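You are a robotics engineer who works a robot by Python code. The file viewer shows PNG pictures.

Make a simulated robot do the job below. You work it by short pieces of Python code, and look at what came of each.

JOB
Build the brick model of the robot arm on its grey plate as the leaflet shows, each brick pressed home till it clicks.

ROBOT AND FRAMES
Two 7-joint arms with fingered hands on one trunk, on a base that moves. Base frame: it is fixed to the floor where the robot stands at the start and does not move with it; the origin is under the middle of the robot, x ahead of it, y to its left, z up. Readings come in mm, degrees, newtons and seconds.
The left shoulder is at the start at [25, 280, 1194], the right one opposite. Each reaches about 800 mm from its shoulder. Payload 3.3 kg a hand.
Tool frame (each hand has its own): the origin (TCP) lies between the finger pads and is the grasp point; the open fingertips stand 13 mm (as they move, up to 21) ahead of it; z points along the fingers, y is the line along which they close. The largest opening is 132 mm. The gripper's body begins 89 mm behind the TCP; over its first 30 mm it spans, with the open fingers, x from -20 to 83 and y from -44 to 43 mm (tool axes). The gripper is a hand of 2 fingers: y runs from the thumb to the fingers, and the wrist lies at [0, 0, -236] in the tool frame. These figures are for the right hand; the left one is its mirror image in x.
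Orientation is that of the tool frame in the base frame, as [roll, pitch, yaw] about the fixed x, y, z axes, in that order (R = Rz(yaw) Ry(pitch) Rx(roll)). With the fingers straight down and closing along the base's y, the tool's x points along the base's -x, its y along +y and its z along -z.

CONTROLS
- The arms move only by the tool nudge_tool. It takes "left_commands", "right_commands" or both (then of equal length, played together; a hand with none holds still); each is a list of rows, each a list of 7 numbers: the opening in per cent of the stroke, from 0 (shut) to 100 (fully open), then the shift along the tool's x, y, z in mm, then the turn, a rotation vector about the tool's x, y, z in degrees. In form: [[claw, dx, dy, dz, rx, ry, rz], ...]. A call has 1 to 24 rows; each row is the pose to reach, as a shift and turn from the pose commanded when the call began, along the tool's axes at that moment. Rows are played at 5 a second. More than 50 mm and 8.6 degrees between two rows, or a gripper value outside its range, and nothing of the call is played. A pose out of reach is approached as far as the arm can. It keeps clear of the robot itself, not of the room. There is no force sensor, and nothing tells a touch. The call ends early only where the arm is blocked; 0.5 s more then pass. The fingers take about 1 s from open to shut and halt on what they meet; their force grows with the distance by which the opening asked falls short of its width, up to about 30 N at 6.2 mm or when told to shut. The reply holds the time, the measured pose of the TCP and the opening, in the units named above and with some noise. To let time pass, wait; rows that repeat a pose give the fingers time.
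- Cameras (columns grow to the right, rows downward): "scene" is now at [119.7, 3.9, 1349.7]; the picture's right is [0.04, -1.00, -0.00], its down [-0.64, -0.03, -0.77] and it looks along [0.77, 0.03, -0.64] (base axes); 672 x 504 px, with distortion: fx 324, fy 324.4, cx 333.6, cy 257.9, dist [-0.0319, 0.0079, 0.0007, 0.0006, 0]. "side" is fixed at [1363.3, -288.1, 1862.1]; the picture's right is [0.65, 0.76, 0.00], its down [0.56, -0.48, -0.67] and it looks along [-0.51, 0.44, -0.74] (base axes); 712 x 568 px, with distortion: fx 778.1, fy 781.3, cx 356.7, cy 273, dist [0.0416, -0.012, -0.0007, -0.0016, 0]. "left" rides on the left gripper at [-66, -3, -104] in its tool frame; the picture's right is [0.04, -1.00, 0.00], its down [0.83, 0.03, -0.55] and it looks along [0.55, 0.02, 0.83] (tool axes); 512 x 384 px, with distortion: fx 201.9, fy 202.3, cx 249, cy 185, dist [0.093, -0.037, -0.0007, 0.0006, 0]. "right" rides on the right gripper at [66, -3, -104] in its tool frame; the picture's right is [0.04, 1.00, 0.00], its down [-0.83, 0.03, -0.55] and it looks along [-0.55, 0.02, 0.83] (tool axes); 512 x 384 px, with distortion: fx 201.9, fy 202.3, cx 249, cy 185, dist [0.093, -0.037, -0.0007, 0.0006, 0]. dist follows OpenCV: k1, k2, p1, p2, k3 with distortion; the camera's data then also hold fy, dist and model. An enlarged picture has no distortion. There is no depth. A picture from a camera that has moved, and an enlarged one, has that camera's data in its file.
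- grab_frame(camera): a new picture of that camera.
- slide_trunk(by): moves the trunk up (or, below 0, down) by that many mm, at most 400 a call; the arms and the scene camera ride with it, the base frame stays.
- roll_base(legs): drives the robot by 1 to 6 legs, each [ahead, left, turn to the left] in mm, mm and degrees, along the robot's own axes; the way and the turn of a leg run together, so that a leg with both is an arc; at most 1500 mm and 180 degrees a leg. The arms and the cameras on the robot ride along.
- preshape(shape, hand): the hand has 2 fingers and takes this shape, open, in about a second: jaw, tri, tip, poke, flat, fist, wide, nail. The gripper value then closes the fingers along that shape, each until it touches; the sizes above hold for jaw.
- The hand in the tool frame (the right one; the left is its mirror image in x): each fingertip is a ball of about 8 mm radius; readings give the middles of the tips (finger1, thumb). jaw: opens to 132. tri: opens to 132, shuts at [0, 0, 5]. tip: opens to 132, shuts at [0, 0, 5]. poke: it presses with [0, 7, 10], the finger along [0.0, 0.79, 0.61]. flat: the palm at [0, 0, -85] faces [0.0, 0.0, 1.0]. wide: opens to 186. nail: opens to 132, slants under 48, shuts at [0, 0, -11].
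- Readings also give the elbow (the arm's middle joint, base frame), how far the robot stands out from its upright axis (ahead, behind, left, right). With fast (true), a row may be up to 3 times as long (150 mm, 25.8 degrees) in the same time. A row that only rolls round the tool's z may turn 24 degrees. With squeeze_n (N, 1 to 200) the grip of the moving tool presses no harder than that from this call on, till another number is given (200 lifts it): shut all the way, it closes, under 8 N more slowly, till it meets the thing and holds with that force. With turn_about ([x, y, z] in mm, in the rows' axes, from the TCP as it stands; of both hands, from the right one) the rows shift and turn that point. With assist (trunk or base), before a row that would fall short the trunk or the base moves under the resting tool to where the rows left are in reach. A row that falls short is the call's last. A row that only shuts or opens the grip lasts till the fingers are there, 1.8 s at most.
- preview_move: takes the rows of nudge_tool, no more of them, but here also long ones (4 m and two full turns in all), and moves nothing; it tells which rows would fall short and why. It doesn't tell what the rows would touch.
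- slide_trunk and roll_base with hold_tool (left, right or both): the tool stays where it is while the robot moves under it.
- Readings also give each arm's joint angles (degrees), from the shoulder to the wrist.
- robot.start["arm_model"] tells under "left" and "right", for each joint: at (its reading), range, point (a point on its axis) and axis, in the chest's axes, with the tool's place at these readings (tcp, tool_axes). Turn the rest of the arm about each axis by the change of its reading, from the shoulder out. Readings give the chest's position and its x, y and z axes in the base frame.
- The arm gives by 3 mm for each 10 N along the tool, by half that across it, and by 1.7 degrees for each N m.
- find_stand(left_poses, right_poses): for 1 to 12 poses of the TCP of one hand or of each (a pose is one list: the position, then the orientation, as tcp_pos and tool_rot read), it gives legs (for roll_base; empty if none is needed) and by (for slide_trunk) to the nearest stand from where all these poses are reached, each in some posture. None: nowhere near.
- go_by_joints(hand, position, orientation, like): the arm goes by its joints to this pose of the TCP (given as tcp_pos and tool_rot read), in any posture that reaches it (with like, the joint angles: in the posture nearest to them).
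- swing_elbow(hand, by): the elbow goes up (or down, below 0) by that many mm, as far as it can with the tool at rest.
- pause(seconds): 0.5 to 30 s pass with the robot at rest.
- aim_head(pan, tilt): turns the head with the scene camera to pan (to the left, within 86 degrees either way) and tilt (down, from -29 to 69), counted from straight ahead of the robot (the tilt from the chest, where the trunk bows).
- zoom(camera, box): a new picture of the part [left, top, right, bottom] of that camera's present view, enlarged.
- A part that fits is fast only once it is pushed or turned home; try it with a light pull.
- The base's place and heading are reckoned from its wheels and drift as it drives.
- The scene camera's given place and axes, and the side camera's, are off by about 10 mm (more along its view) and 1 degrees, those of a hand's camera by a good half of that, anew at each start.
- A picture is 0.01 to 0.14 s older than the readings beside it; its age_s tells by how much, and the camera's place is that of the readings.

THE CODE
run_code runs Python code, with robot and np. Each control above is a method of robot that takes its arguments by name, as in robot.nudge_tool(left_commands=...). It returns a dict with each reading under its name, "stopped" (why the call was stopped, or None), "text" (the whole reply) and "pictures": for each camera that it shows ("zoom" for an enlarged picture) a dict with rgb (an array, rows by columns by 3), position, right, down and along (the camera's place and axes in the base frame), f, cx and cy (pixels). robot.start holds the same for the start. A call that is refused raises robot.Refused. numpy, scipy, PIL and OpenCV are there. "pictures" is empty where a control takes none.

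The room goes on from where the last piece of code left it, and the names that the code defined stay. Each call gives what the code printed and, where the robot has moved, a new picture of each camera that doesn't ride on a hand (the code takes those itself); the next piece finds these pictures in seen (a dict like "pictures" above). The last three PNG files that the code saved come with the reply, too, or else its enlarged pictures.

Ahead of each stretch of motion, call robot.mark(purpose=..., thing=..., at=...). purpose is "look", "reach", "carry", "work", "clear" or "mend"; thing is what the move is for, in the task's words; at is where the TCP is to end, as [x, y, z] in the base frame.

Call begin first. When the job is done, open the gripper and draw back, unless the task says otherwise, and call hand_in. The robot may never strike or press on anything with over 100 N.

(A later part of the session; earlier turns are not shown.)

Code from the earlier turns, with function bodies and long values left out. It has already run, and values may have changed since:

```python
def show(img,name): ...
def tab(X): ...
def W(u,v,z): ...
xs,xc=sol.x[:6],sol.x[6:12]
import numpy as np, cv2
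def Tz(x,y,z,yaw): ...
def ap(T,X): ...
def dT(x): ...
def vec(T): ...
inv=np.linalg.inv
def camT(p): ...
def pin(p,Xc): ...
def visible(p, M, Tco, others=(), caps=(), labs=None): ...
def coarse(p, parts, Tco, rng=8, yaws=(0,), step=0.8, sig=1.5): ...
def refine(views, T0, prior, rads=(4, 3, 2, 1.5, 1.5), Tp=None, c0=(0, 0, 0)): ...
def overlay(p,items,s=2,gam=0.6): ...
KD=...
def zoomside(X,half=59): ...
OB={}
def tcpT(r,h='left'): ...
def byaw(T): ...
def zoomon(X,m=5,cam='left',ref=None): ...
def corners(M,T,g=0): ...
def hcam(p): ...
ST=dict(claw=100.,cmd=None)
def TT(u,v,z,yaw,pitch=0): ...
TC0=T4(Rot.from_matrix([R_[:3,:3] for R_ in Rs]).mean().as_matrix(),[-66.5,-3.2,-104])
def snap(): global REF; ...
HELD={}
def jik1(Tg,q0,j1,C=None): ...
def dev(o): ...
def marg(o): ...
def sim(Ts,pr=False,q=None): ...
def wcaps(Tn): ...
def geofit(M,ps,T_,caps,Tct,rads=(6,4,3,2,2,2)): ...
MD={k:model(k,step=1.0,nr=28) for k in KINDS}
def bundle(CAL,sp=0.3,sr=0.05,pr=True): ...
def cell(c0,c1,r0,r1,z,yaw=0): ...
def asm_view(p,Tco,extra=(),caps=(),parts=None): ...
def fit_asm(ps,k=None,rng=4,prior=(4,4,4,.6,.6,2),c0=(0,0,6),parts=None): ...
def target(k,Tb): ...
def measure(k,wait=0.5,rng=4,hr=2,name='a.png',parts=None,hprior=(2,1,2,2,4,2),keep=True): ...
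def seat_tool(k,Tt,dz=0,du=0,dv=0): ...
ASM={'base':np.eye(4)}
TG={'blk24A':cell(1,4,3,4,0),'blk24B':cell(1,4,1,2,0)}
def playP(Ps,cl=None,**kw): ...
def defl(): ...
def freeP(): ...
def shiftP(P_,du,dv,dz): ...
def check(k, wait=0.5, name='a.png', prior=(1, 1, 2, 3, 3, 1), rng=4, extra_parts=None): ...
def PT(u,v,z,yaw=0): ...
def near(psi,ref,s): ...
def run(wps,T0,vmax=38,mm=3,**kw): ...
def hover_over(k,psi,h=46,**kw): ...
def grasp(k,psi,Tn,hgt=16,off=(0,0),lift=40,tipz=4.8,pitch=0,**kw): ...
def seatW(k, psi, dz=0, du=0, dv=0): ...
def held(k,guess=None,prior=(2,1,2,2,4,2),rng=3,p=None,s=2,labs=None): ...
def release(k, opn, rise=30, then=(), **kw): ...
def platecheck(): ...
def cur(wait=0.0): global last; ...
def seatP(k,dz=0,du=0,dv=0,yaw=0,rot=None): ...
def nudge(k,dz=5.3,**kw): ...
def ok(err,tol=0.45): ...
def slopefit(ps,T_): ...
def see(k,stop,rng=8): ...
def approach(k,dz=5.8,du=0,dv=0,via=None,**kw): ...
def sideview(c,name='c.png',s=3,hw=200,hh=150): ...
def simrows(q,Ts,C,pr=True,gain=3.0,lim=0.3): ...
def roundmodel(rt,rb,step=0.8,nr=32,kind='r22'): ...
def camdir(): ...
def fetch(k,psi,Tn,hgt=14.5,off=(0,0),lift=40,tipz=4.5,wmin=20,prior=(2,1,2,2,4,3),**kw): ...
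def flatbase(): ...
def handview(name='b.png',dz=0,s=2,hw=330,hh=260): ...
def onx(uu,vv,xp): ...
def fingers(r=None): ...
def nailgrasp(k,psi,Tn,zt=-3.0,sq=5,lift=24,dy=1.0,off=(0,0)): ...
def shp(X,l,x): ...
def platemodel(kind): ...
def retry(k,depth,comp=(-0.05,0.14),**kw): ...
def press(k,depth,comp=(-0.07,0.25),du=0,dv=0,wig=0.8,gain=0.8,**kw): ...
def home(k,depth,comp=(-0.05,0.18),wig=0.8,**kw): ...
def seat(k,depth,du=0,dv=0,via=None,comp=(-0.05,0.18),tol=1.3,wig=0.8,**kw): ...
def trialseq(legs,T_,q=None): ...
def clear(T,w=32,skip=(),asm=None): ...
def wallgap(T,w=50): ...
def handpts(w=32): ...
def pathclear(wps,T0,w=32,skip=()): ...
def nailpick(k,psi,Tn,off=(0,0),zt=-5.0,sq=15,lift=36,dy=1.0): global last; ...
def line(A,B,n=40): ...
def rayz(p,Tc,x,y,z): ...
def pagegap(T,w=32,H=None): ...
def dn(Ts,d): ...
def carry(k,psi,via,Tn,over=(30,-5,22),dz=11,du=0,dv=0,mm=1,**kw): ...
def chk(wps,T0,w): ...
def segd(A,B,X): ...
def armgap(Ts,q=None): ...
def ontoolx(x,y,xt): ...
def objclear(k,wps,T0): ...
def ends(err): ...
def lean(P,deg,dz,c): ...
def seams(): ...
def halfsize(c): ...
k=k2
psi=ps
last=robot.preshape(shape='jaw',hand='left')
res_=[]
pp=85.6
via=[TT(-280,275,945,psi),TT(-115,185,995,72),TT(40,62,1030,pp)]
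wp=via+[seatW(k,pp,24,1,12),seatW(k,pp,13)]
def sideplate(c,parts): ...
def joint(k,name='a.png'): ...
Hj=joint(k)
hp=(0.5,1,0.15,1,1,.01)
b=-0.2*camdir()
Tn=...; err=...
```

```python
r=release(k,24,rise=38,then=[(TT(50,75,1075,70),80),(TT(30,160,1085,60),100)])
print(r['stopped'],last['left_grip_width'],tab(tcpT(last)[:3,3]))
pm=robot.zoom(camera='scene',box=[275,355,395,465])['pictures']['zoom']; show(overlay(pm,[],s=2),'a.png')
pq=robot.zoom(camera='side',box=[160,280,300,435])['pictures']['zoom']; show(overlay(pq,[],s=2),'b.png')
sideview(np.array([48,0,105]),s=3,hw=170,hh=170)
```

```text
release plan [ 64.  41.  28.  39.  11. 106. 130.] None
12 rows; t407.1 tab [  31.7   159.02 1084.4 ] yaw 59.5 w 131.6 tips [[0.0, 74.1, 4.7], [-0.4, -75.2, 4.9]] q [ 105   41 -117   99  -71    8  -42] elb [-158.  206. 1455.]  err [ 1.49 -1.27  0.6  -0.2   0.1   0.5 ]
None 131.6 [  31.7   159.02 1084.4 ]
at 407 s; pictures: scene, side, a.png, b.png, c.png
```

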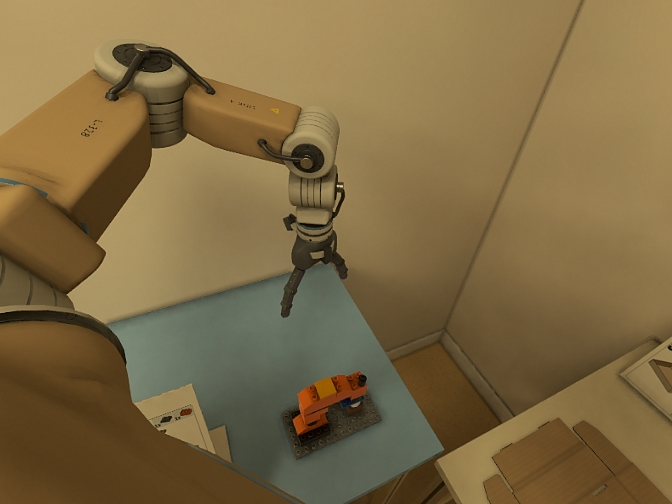

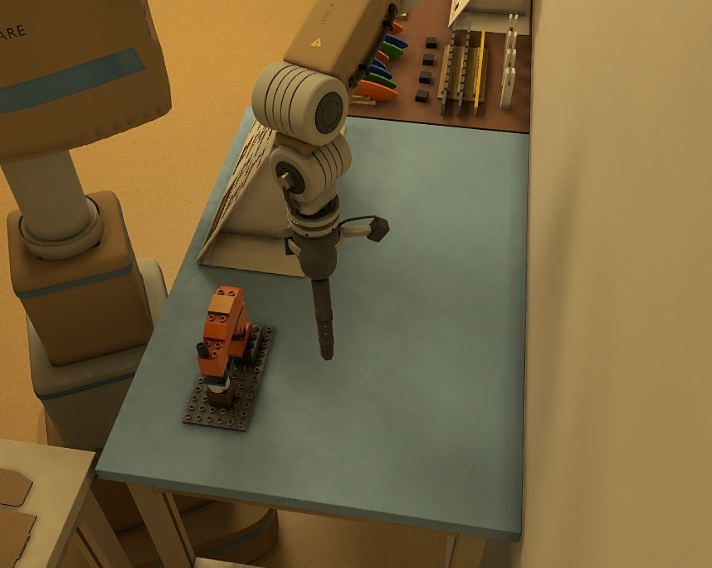

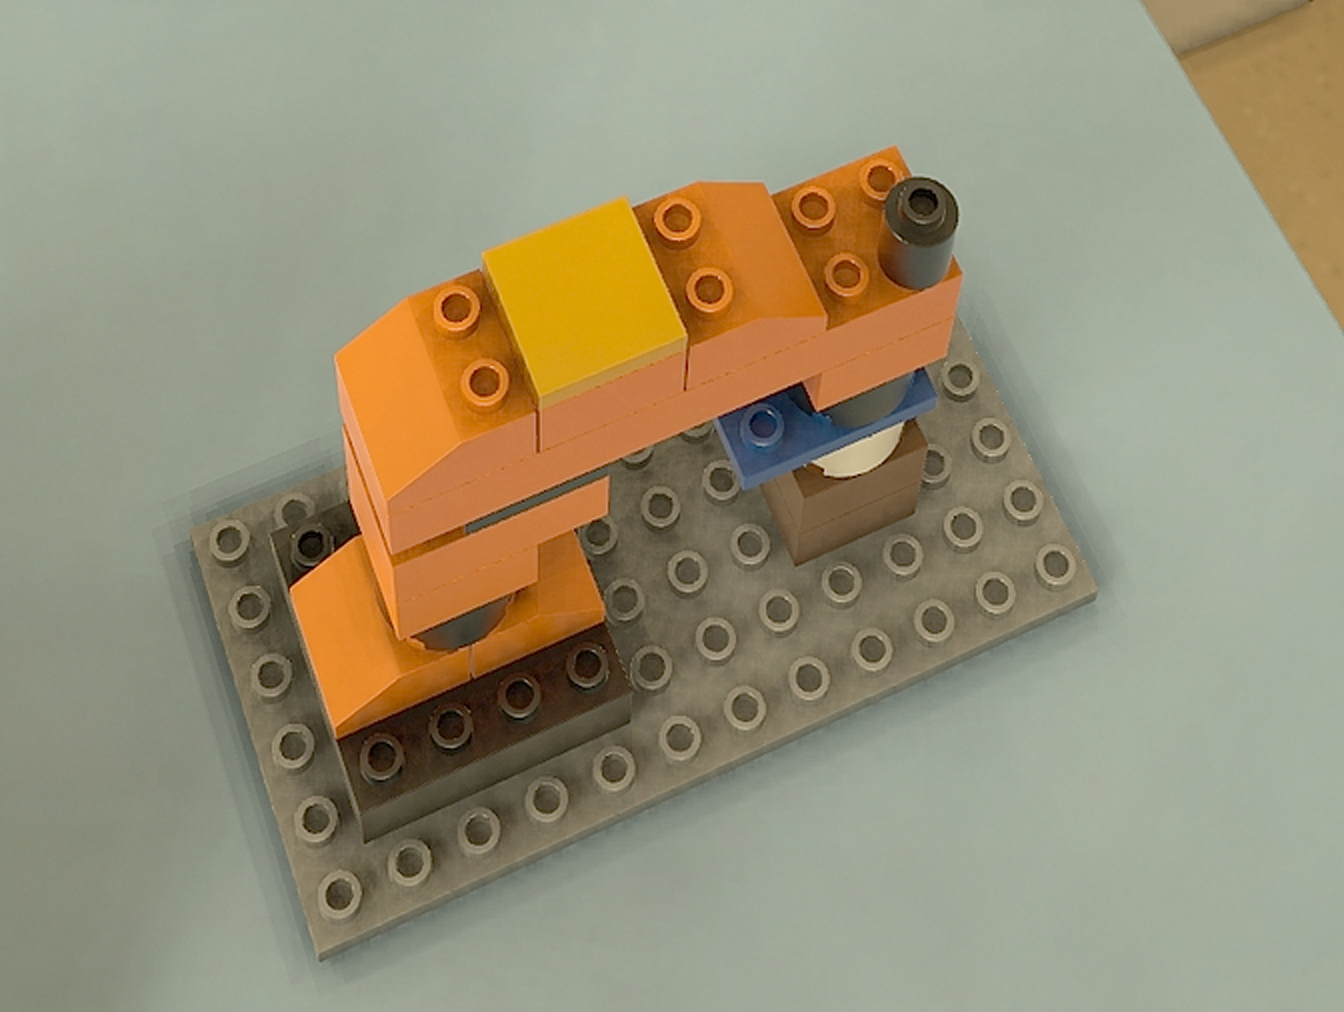

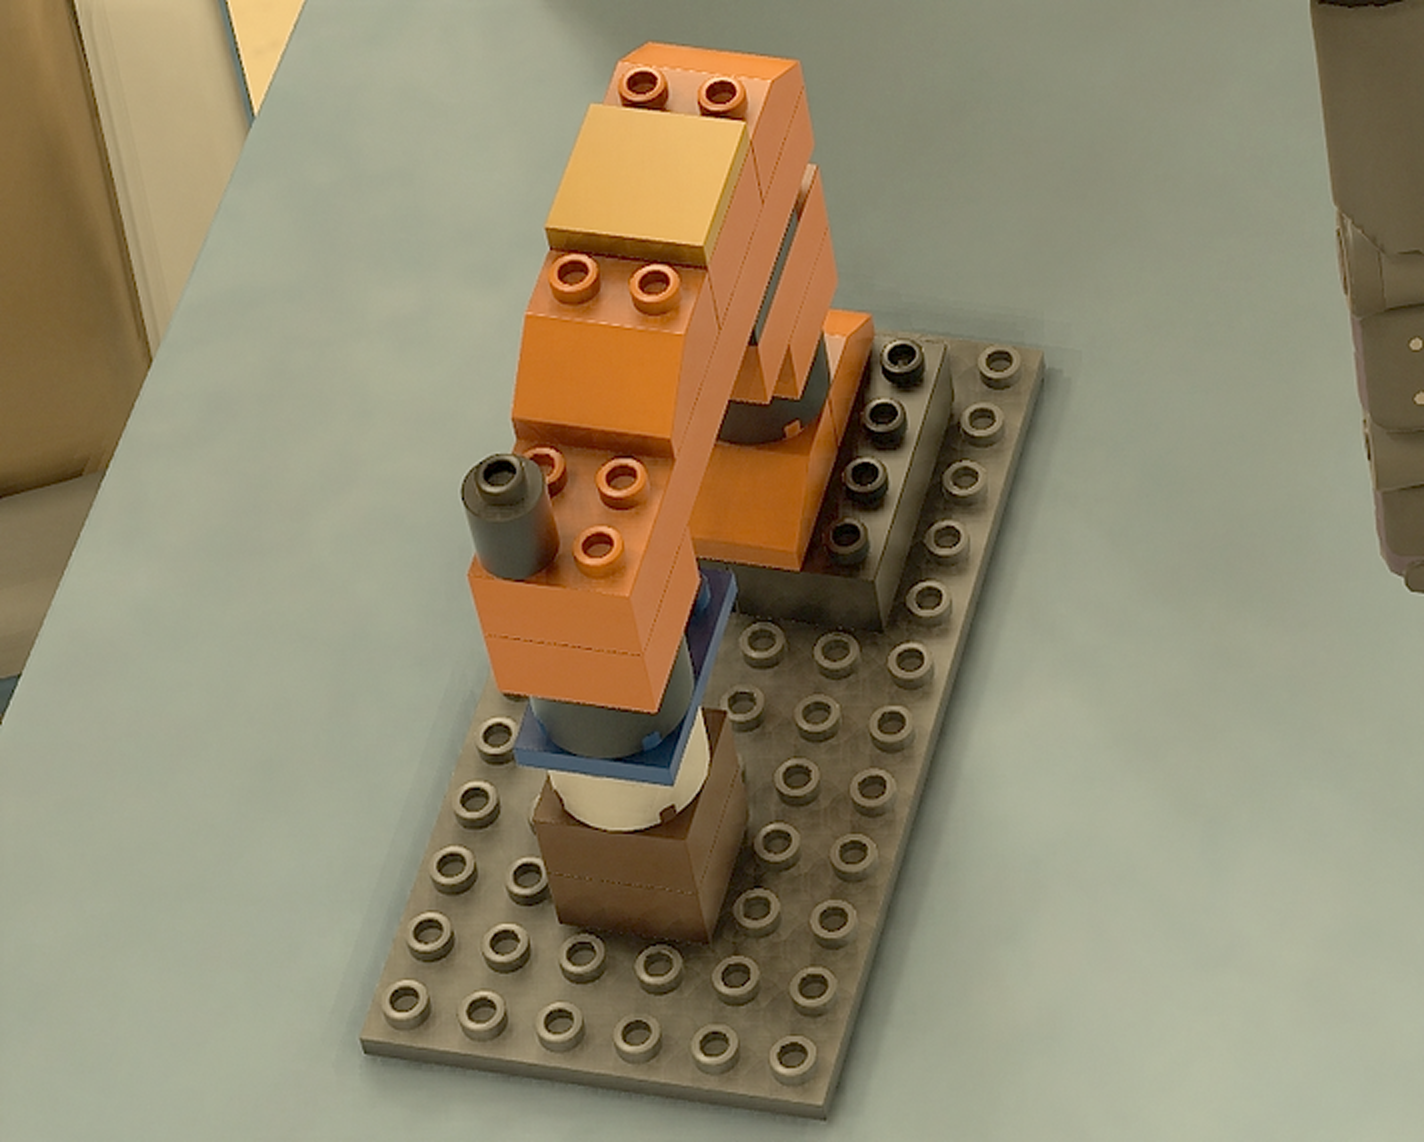

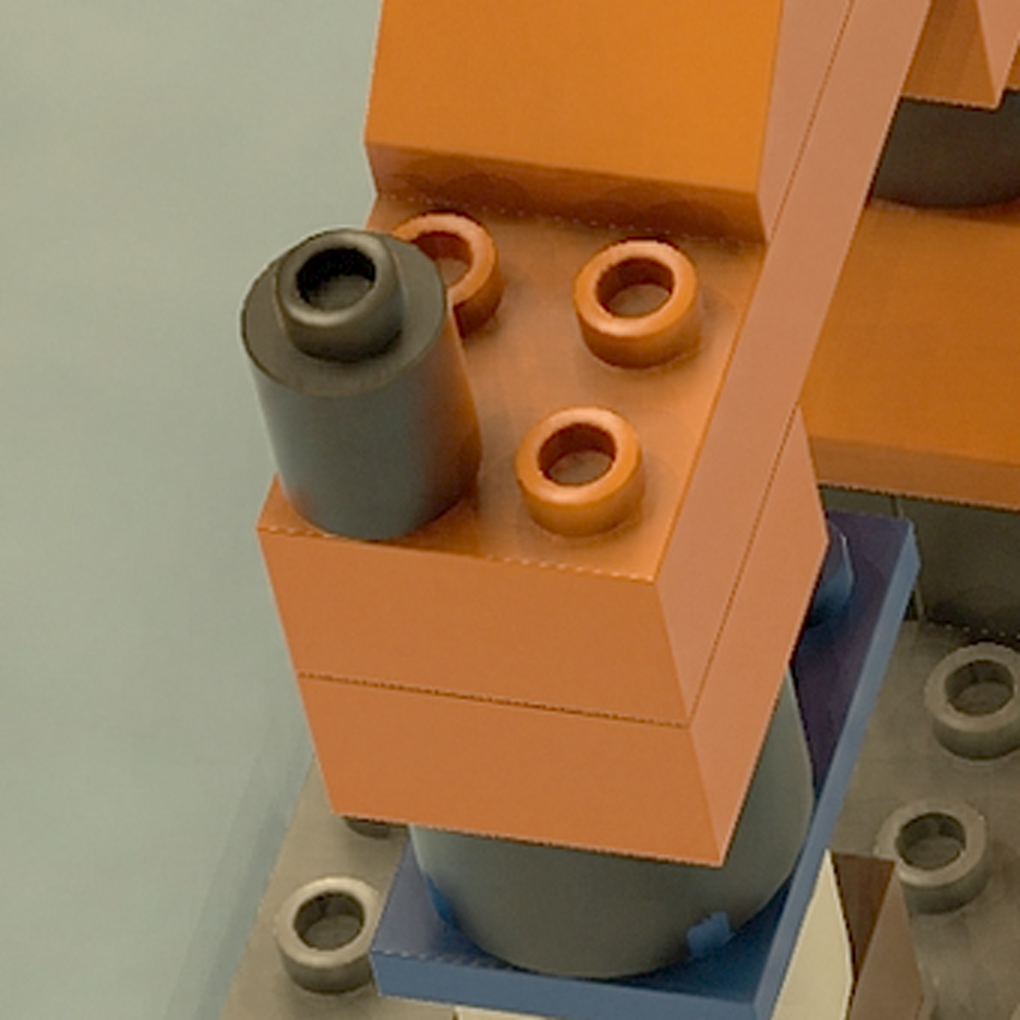

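Request:
hand_in()

```text
Handed in.
```

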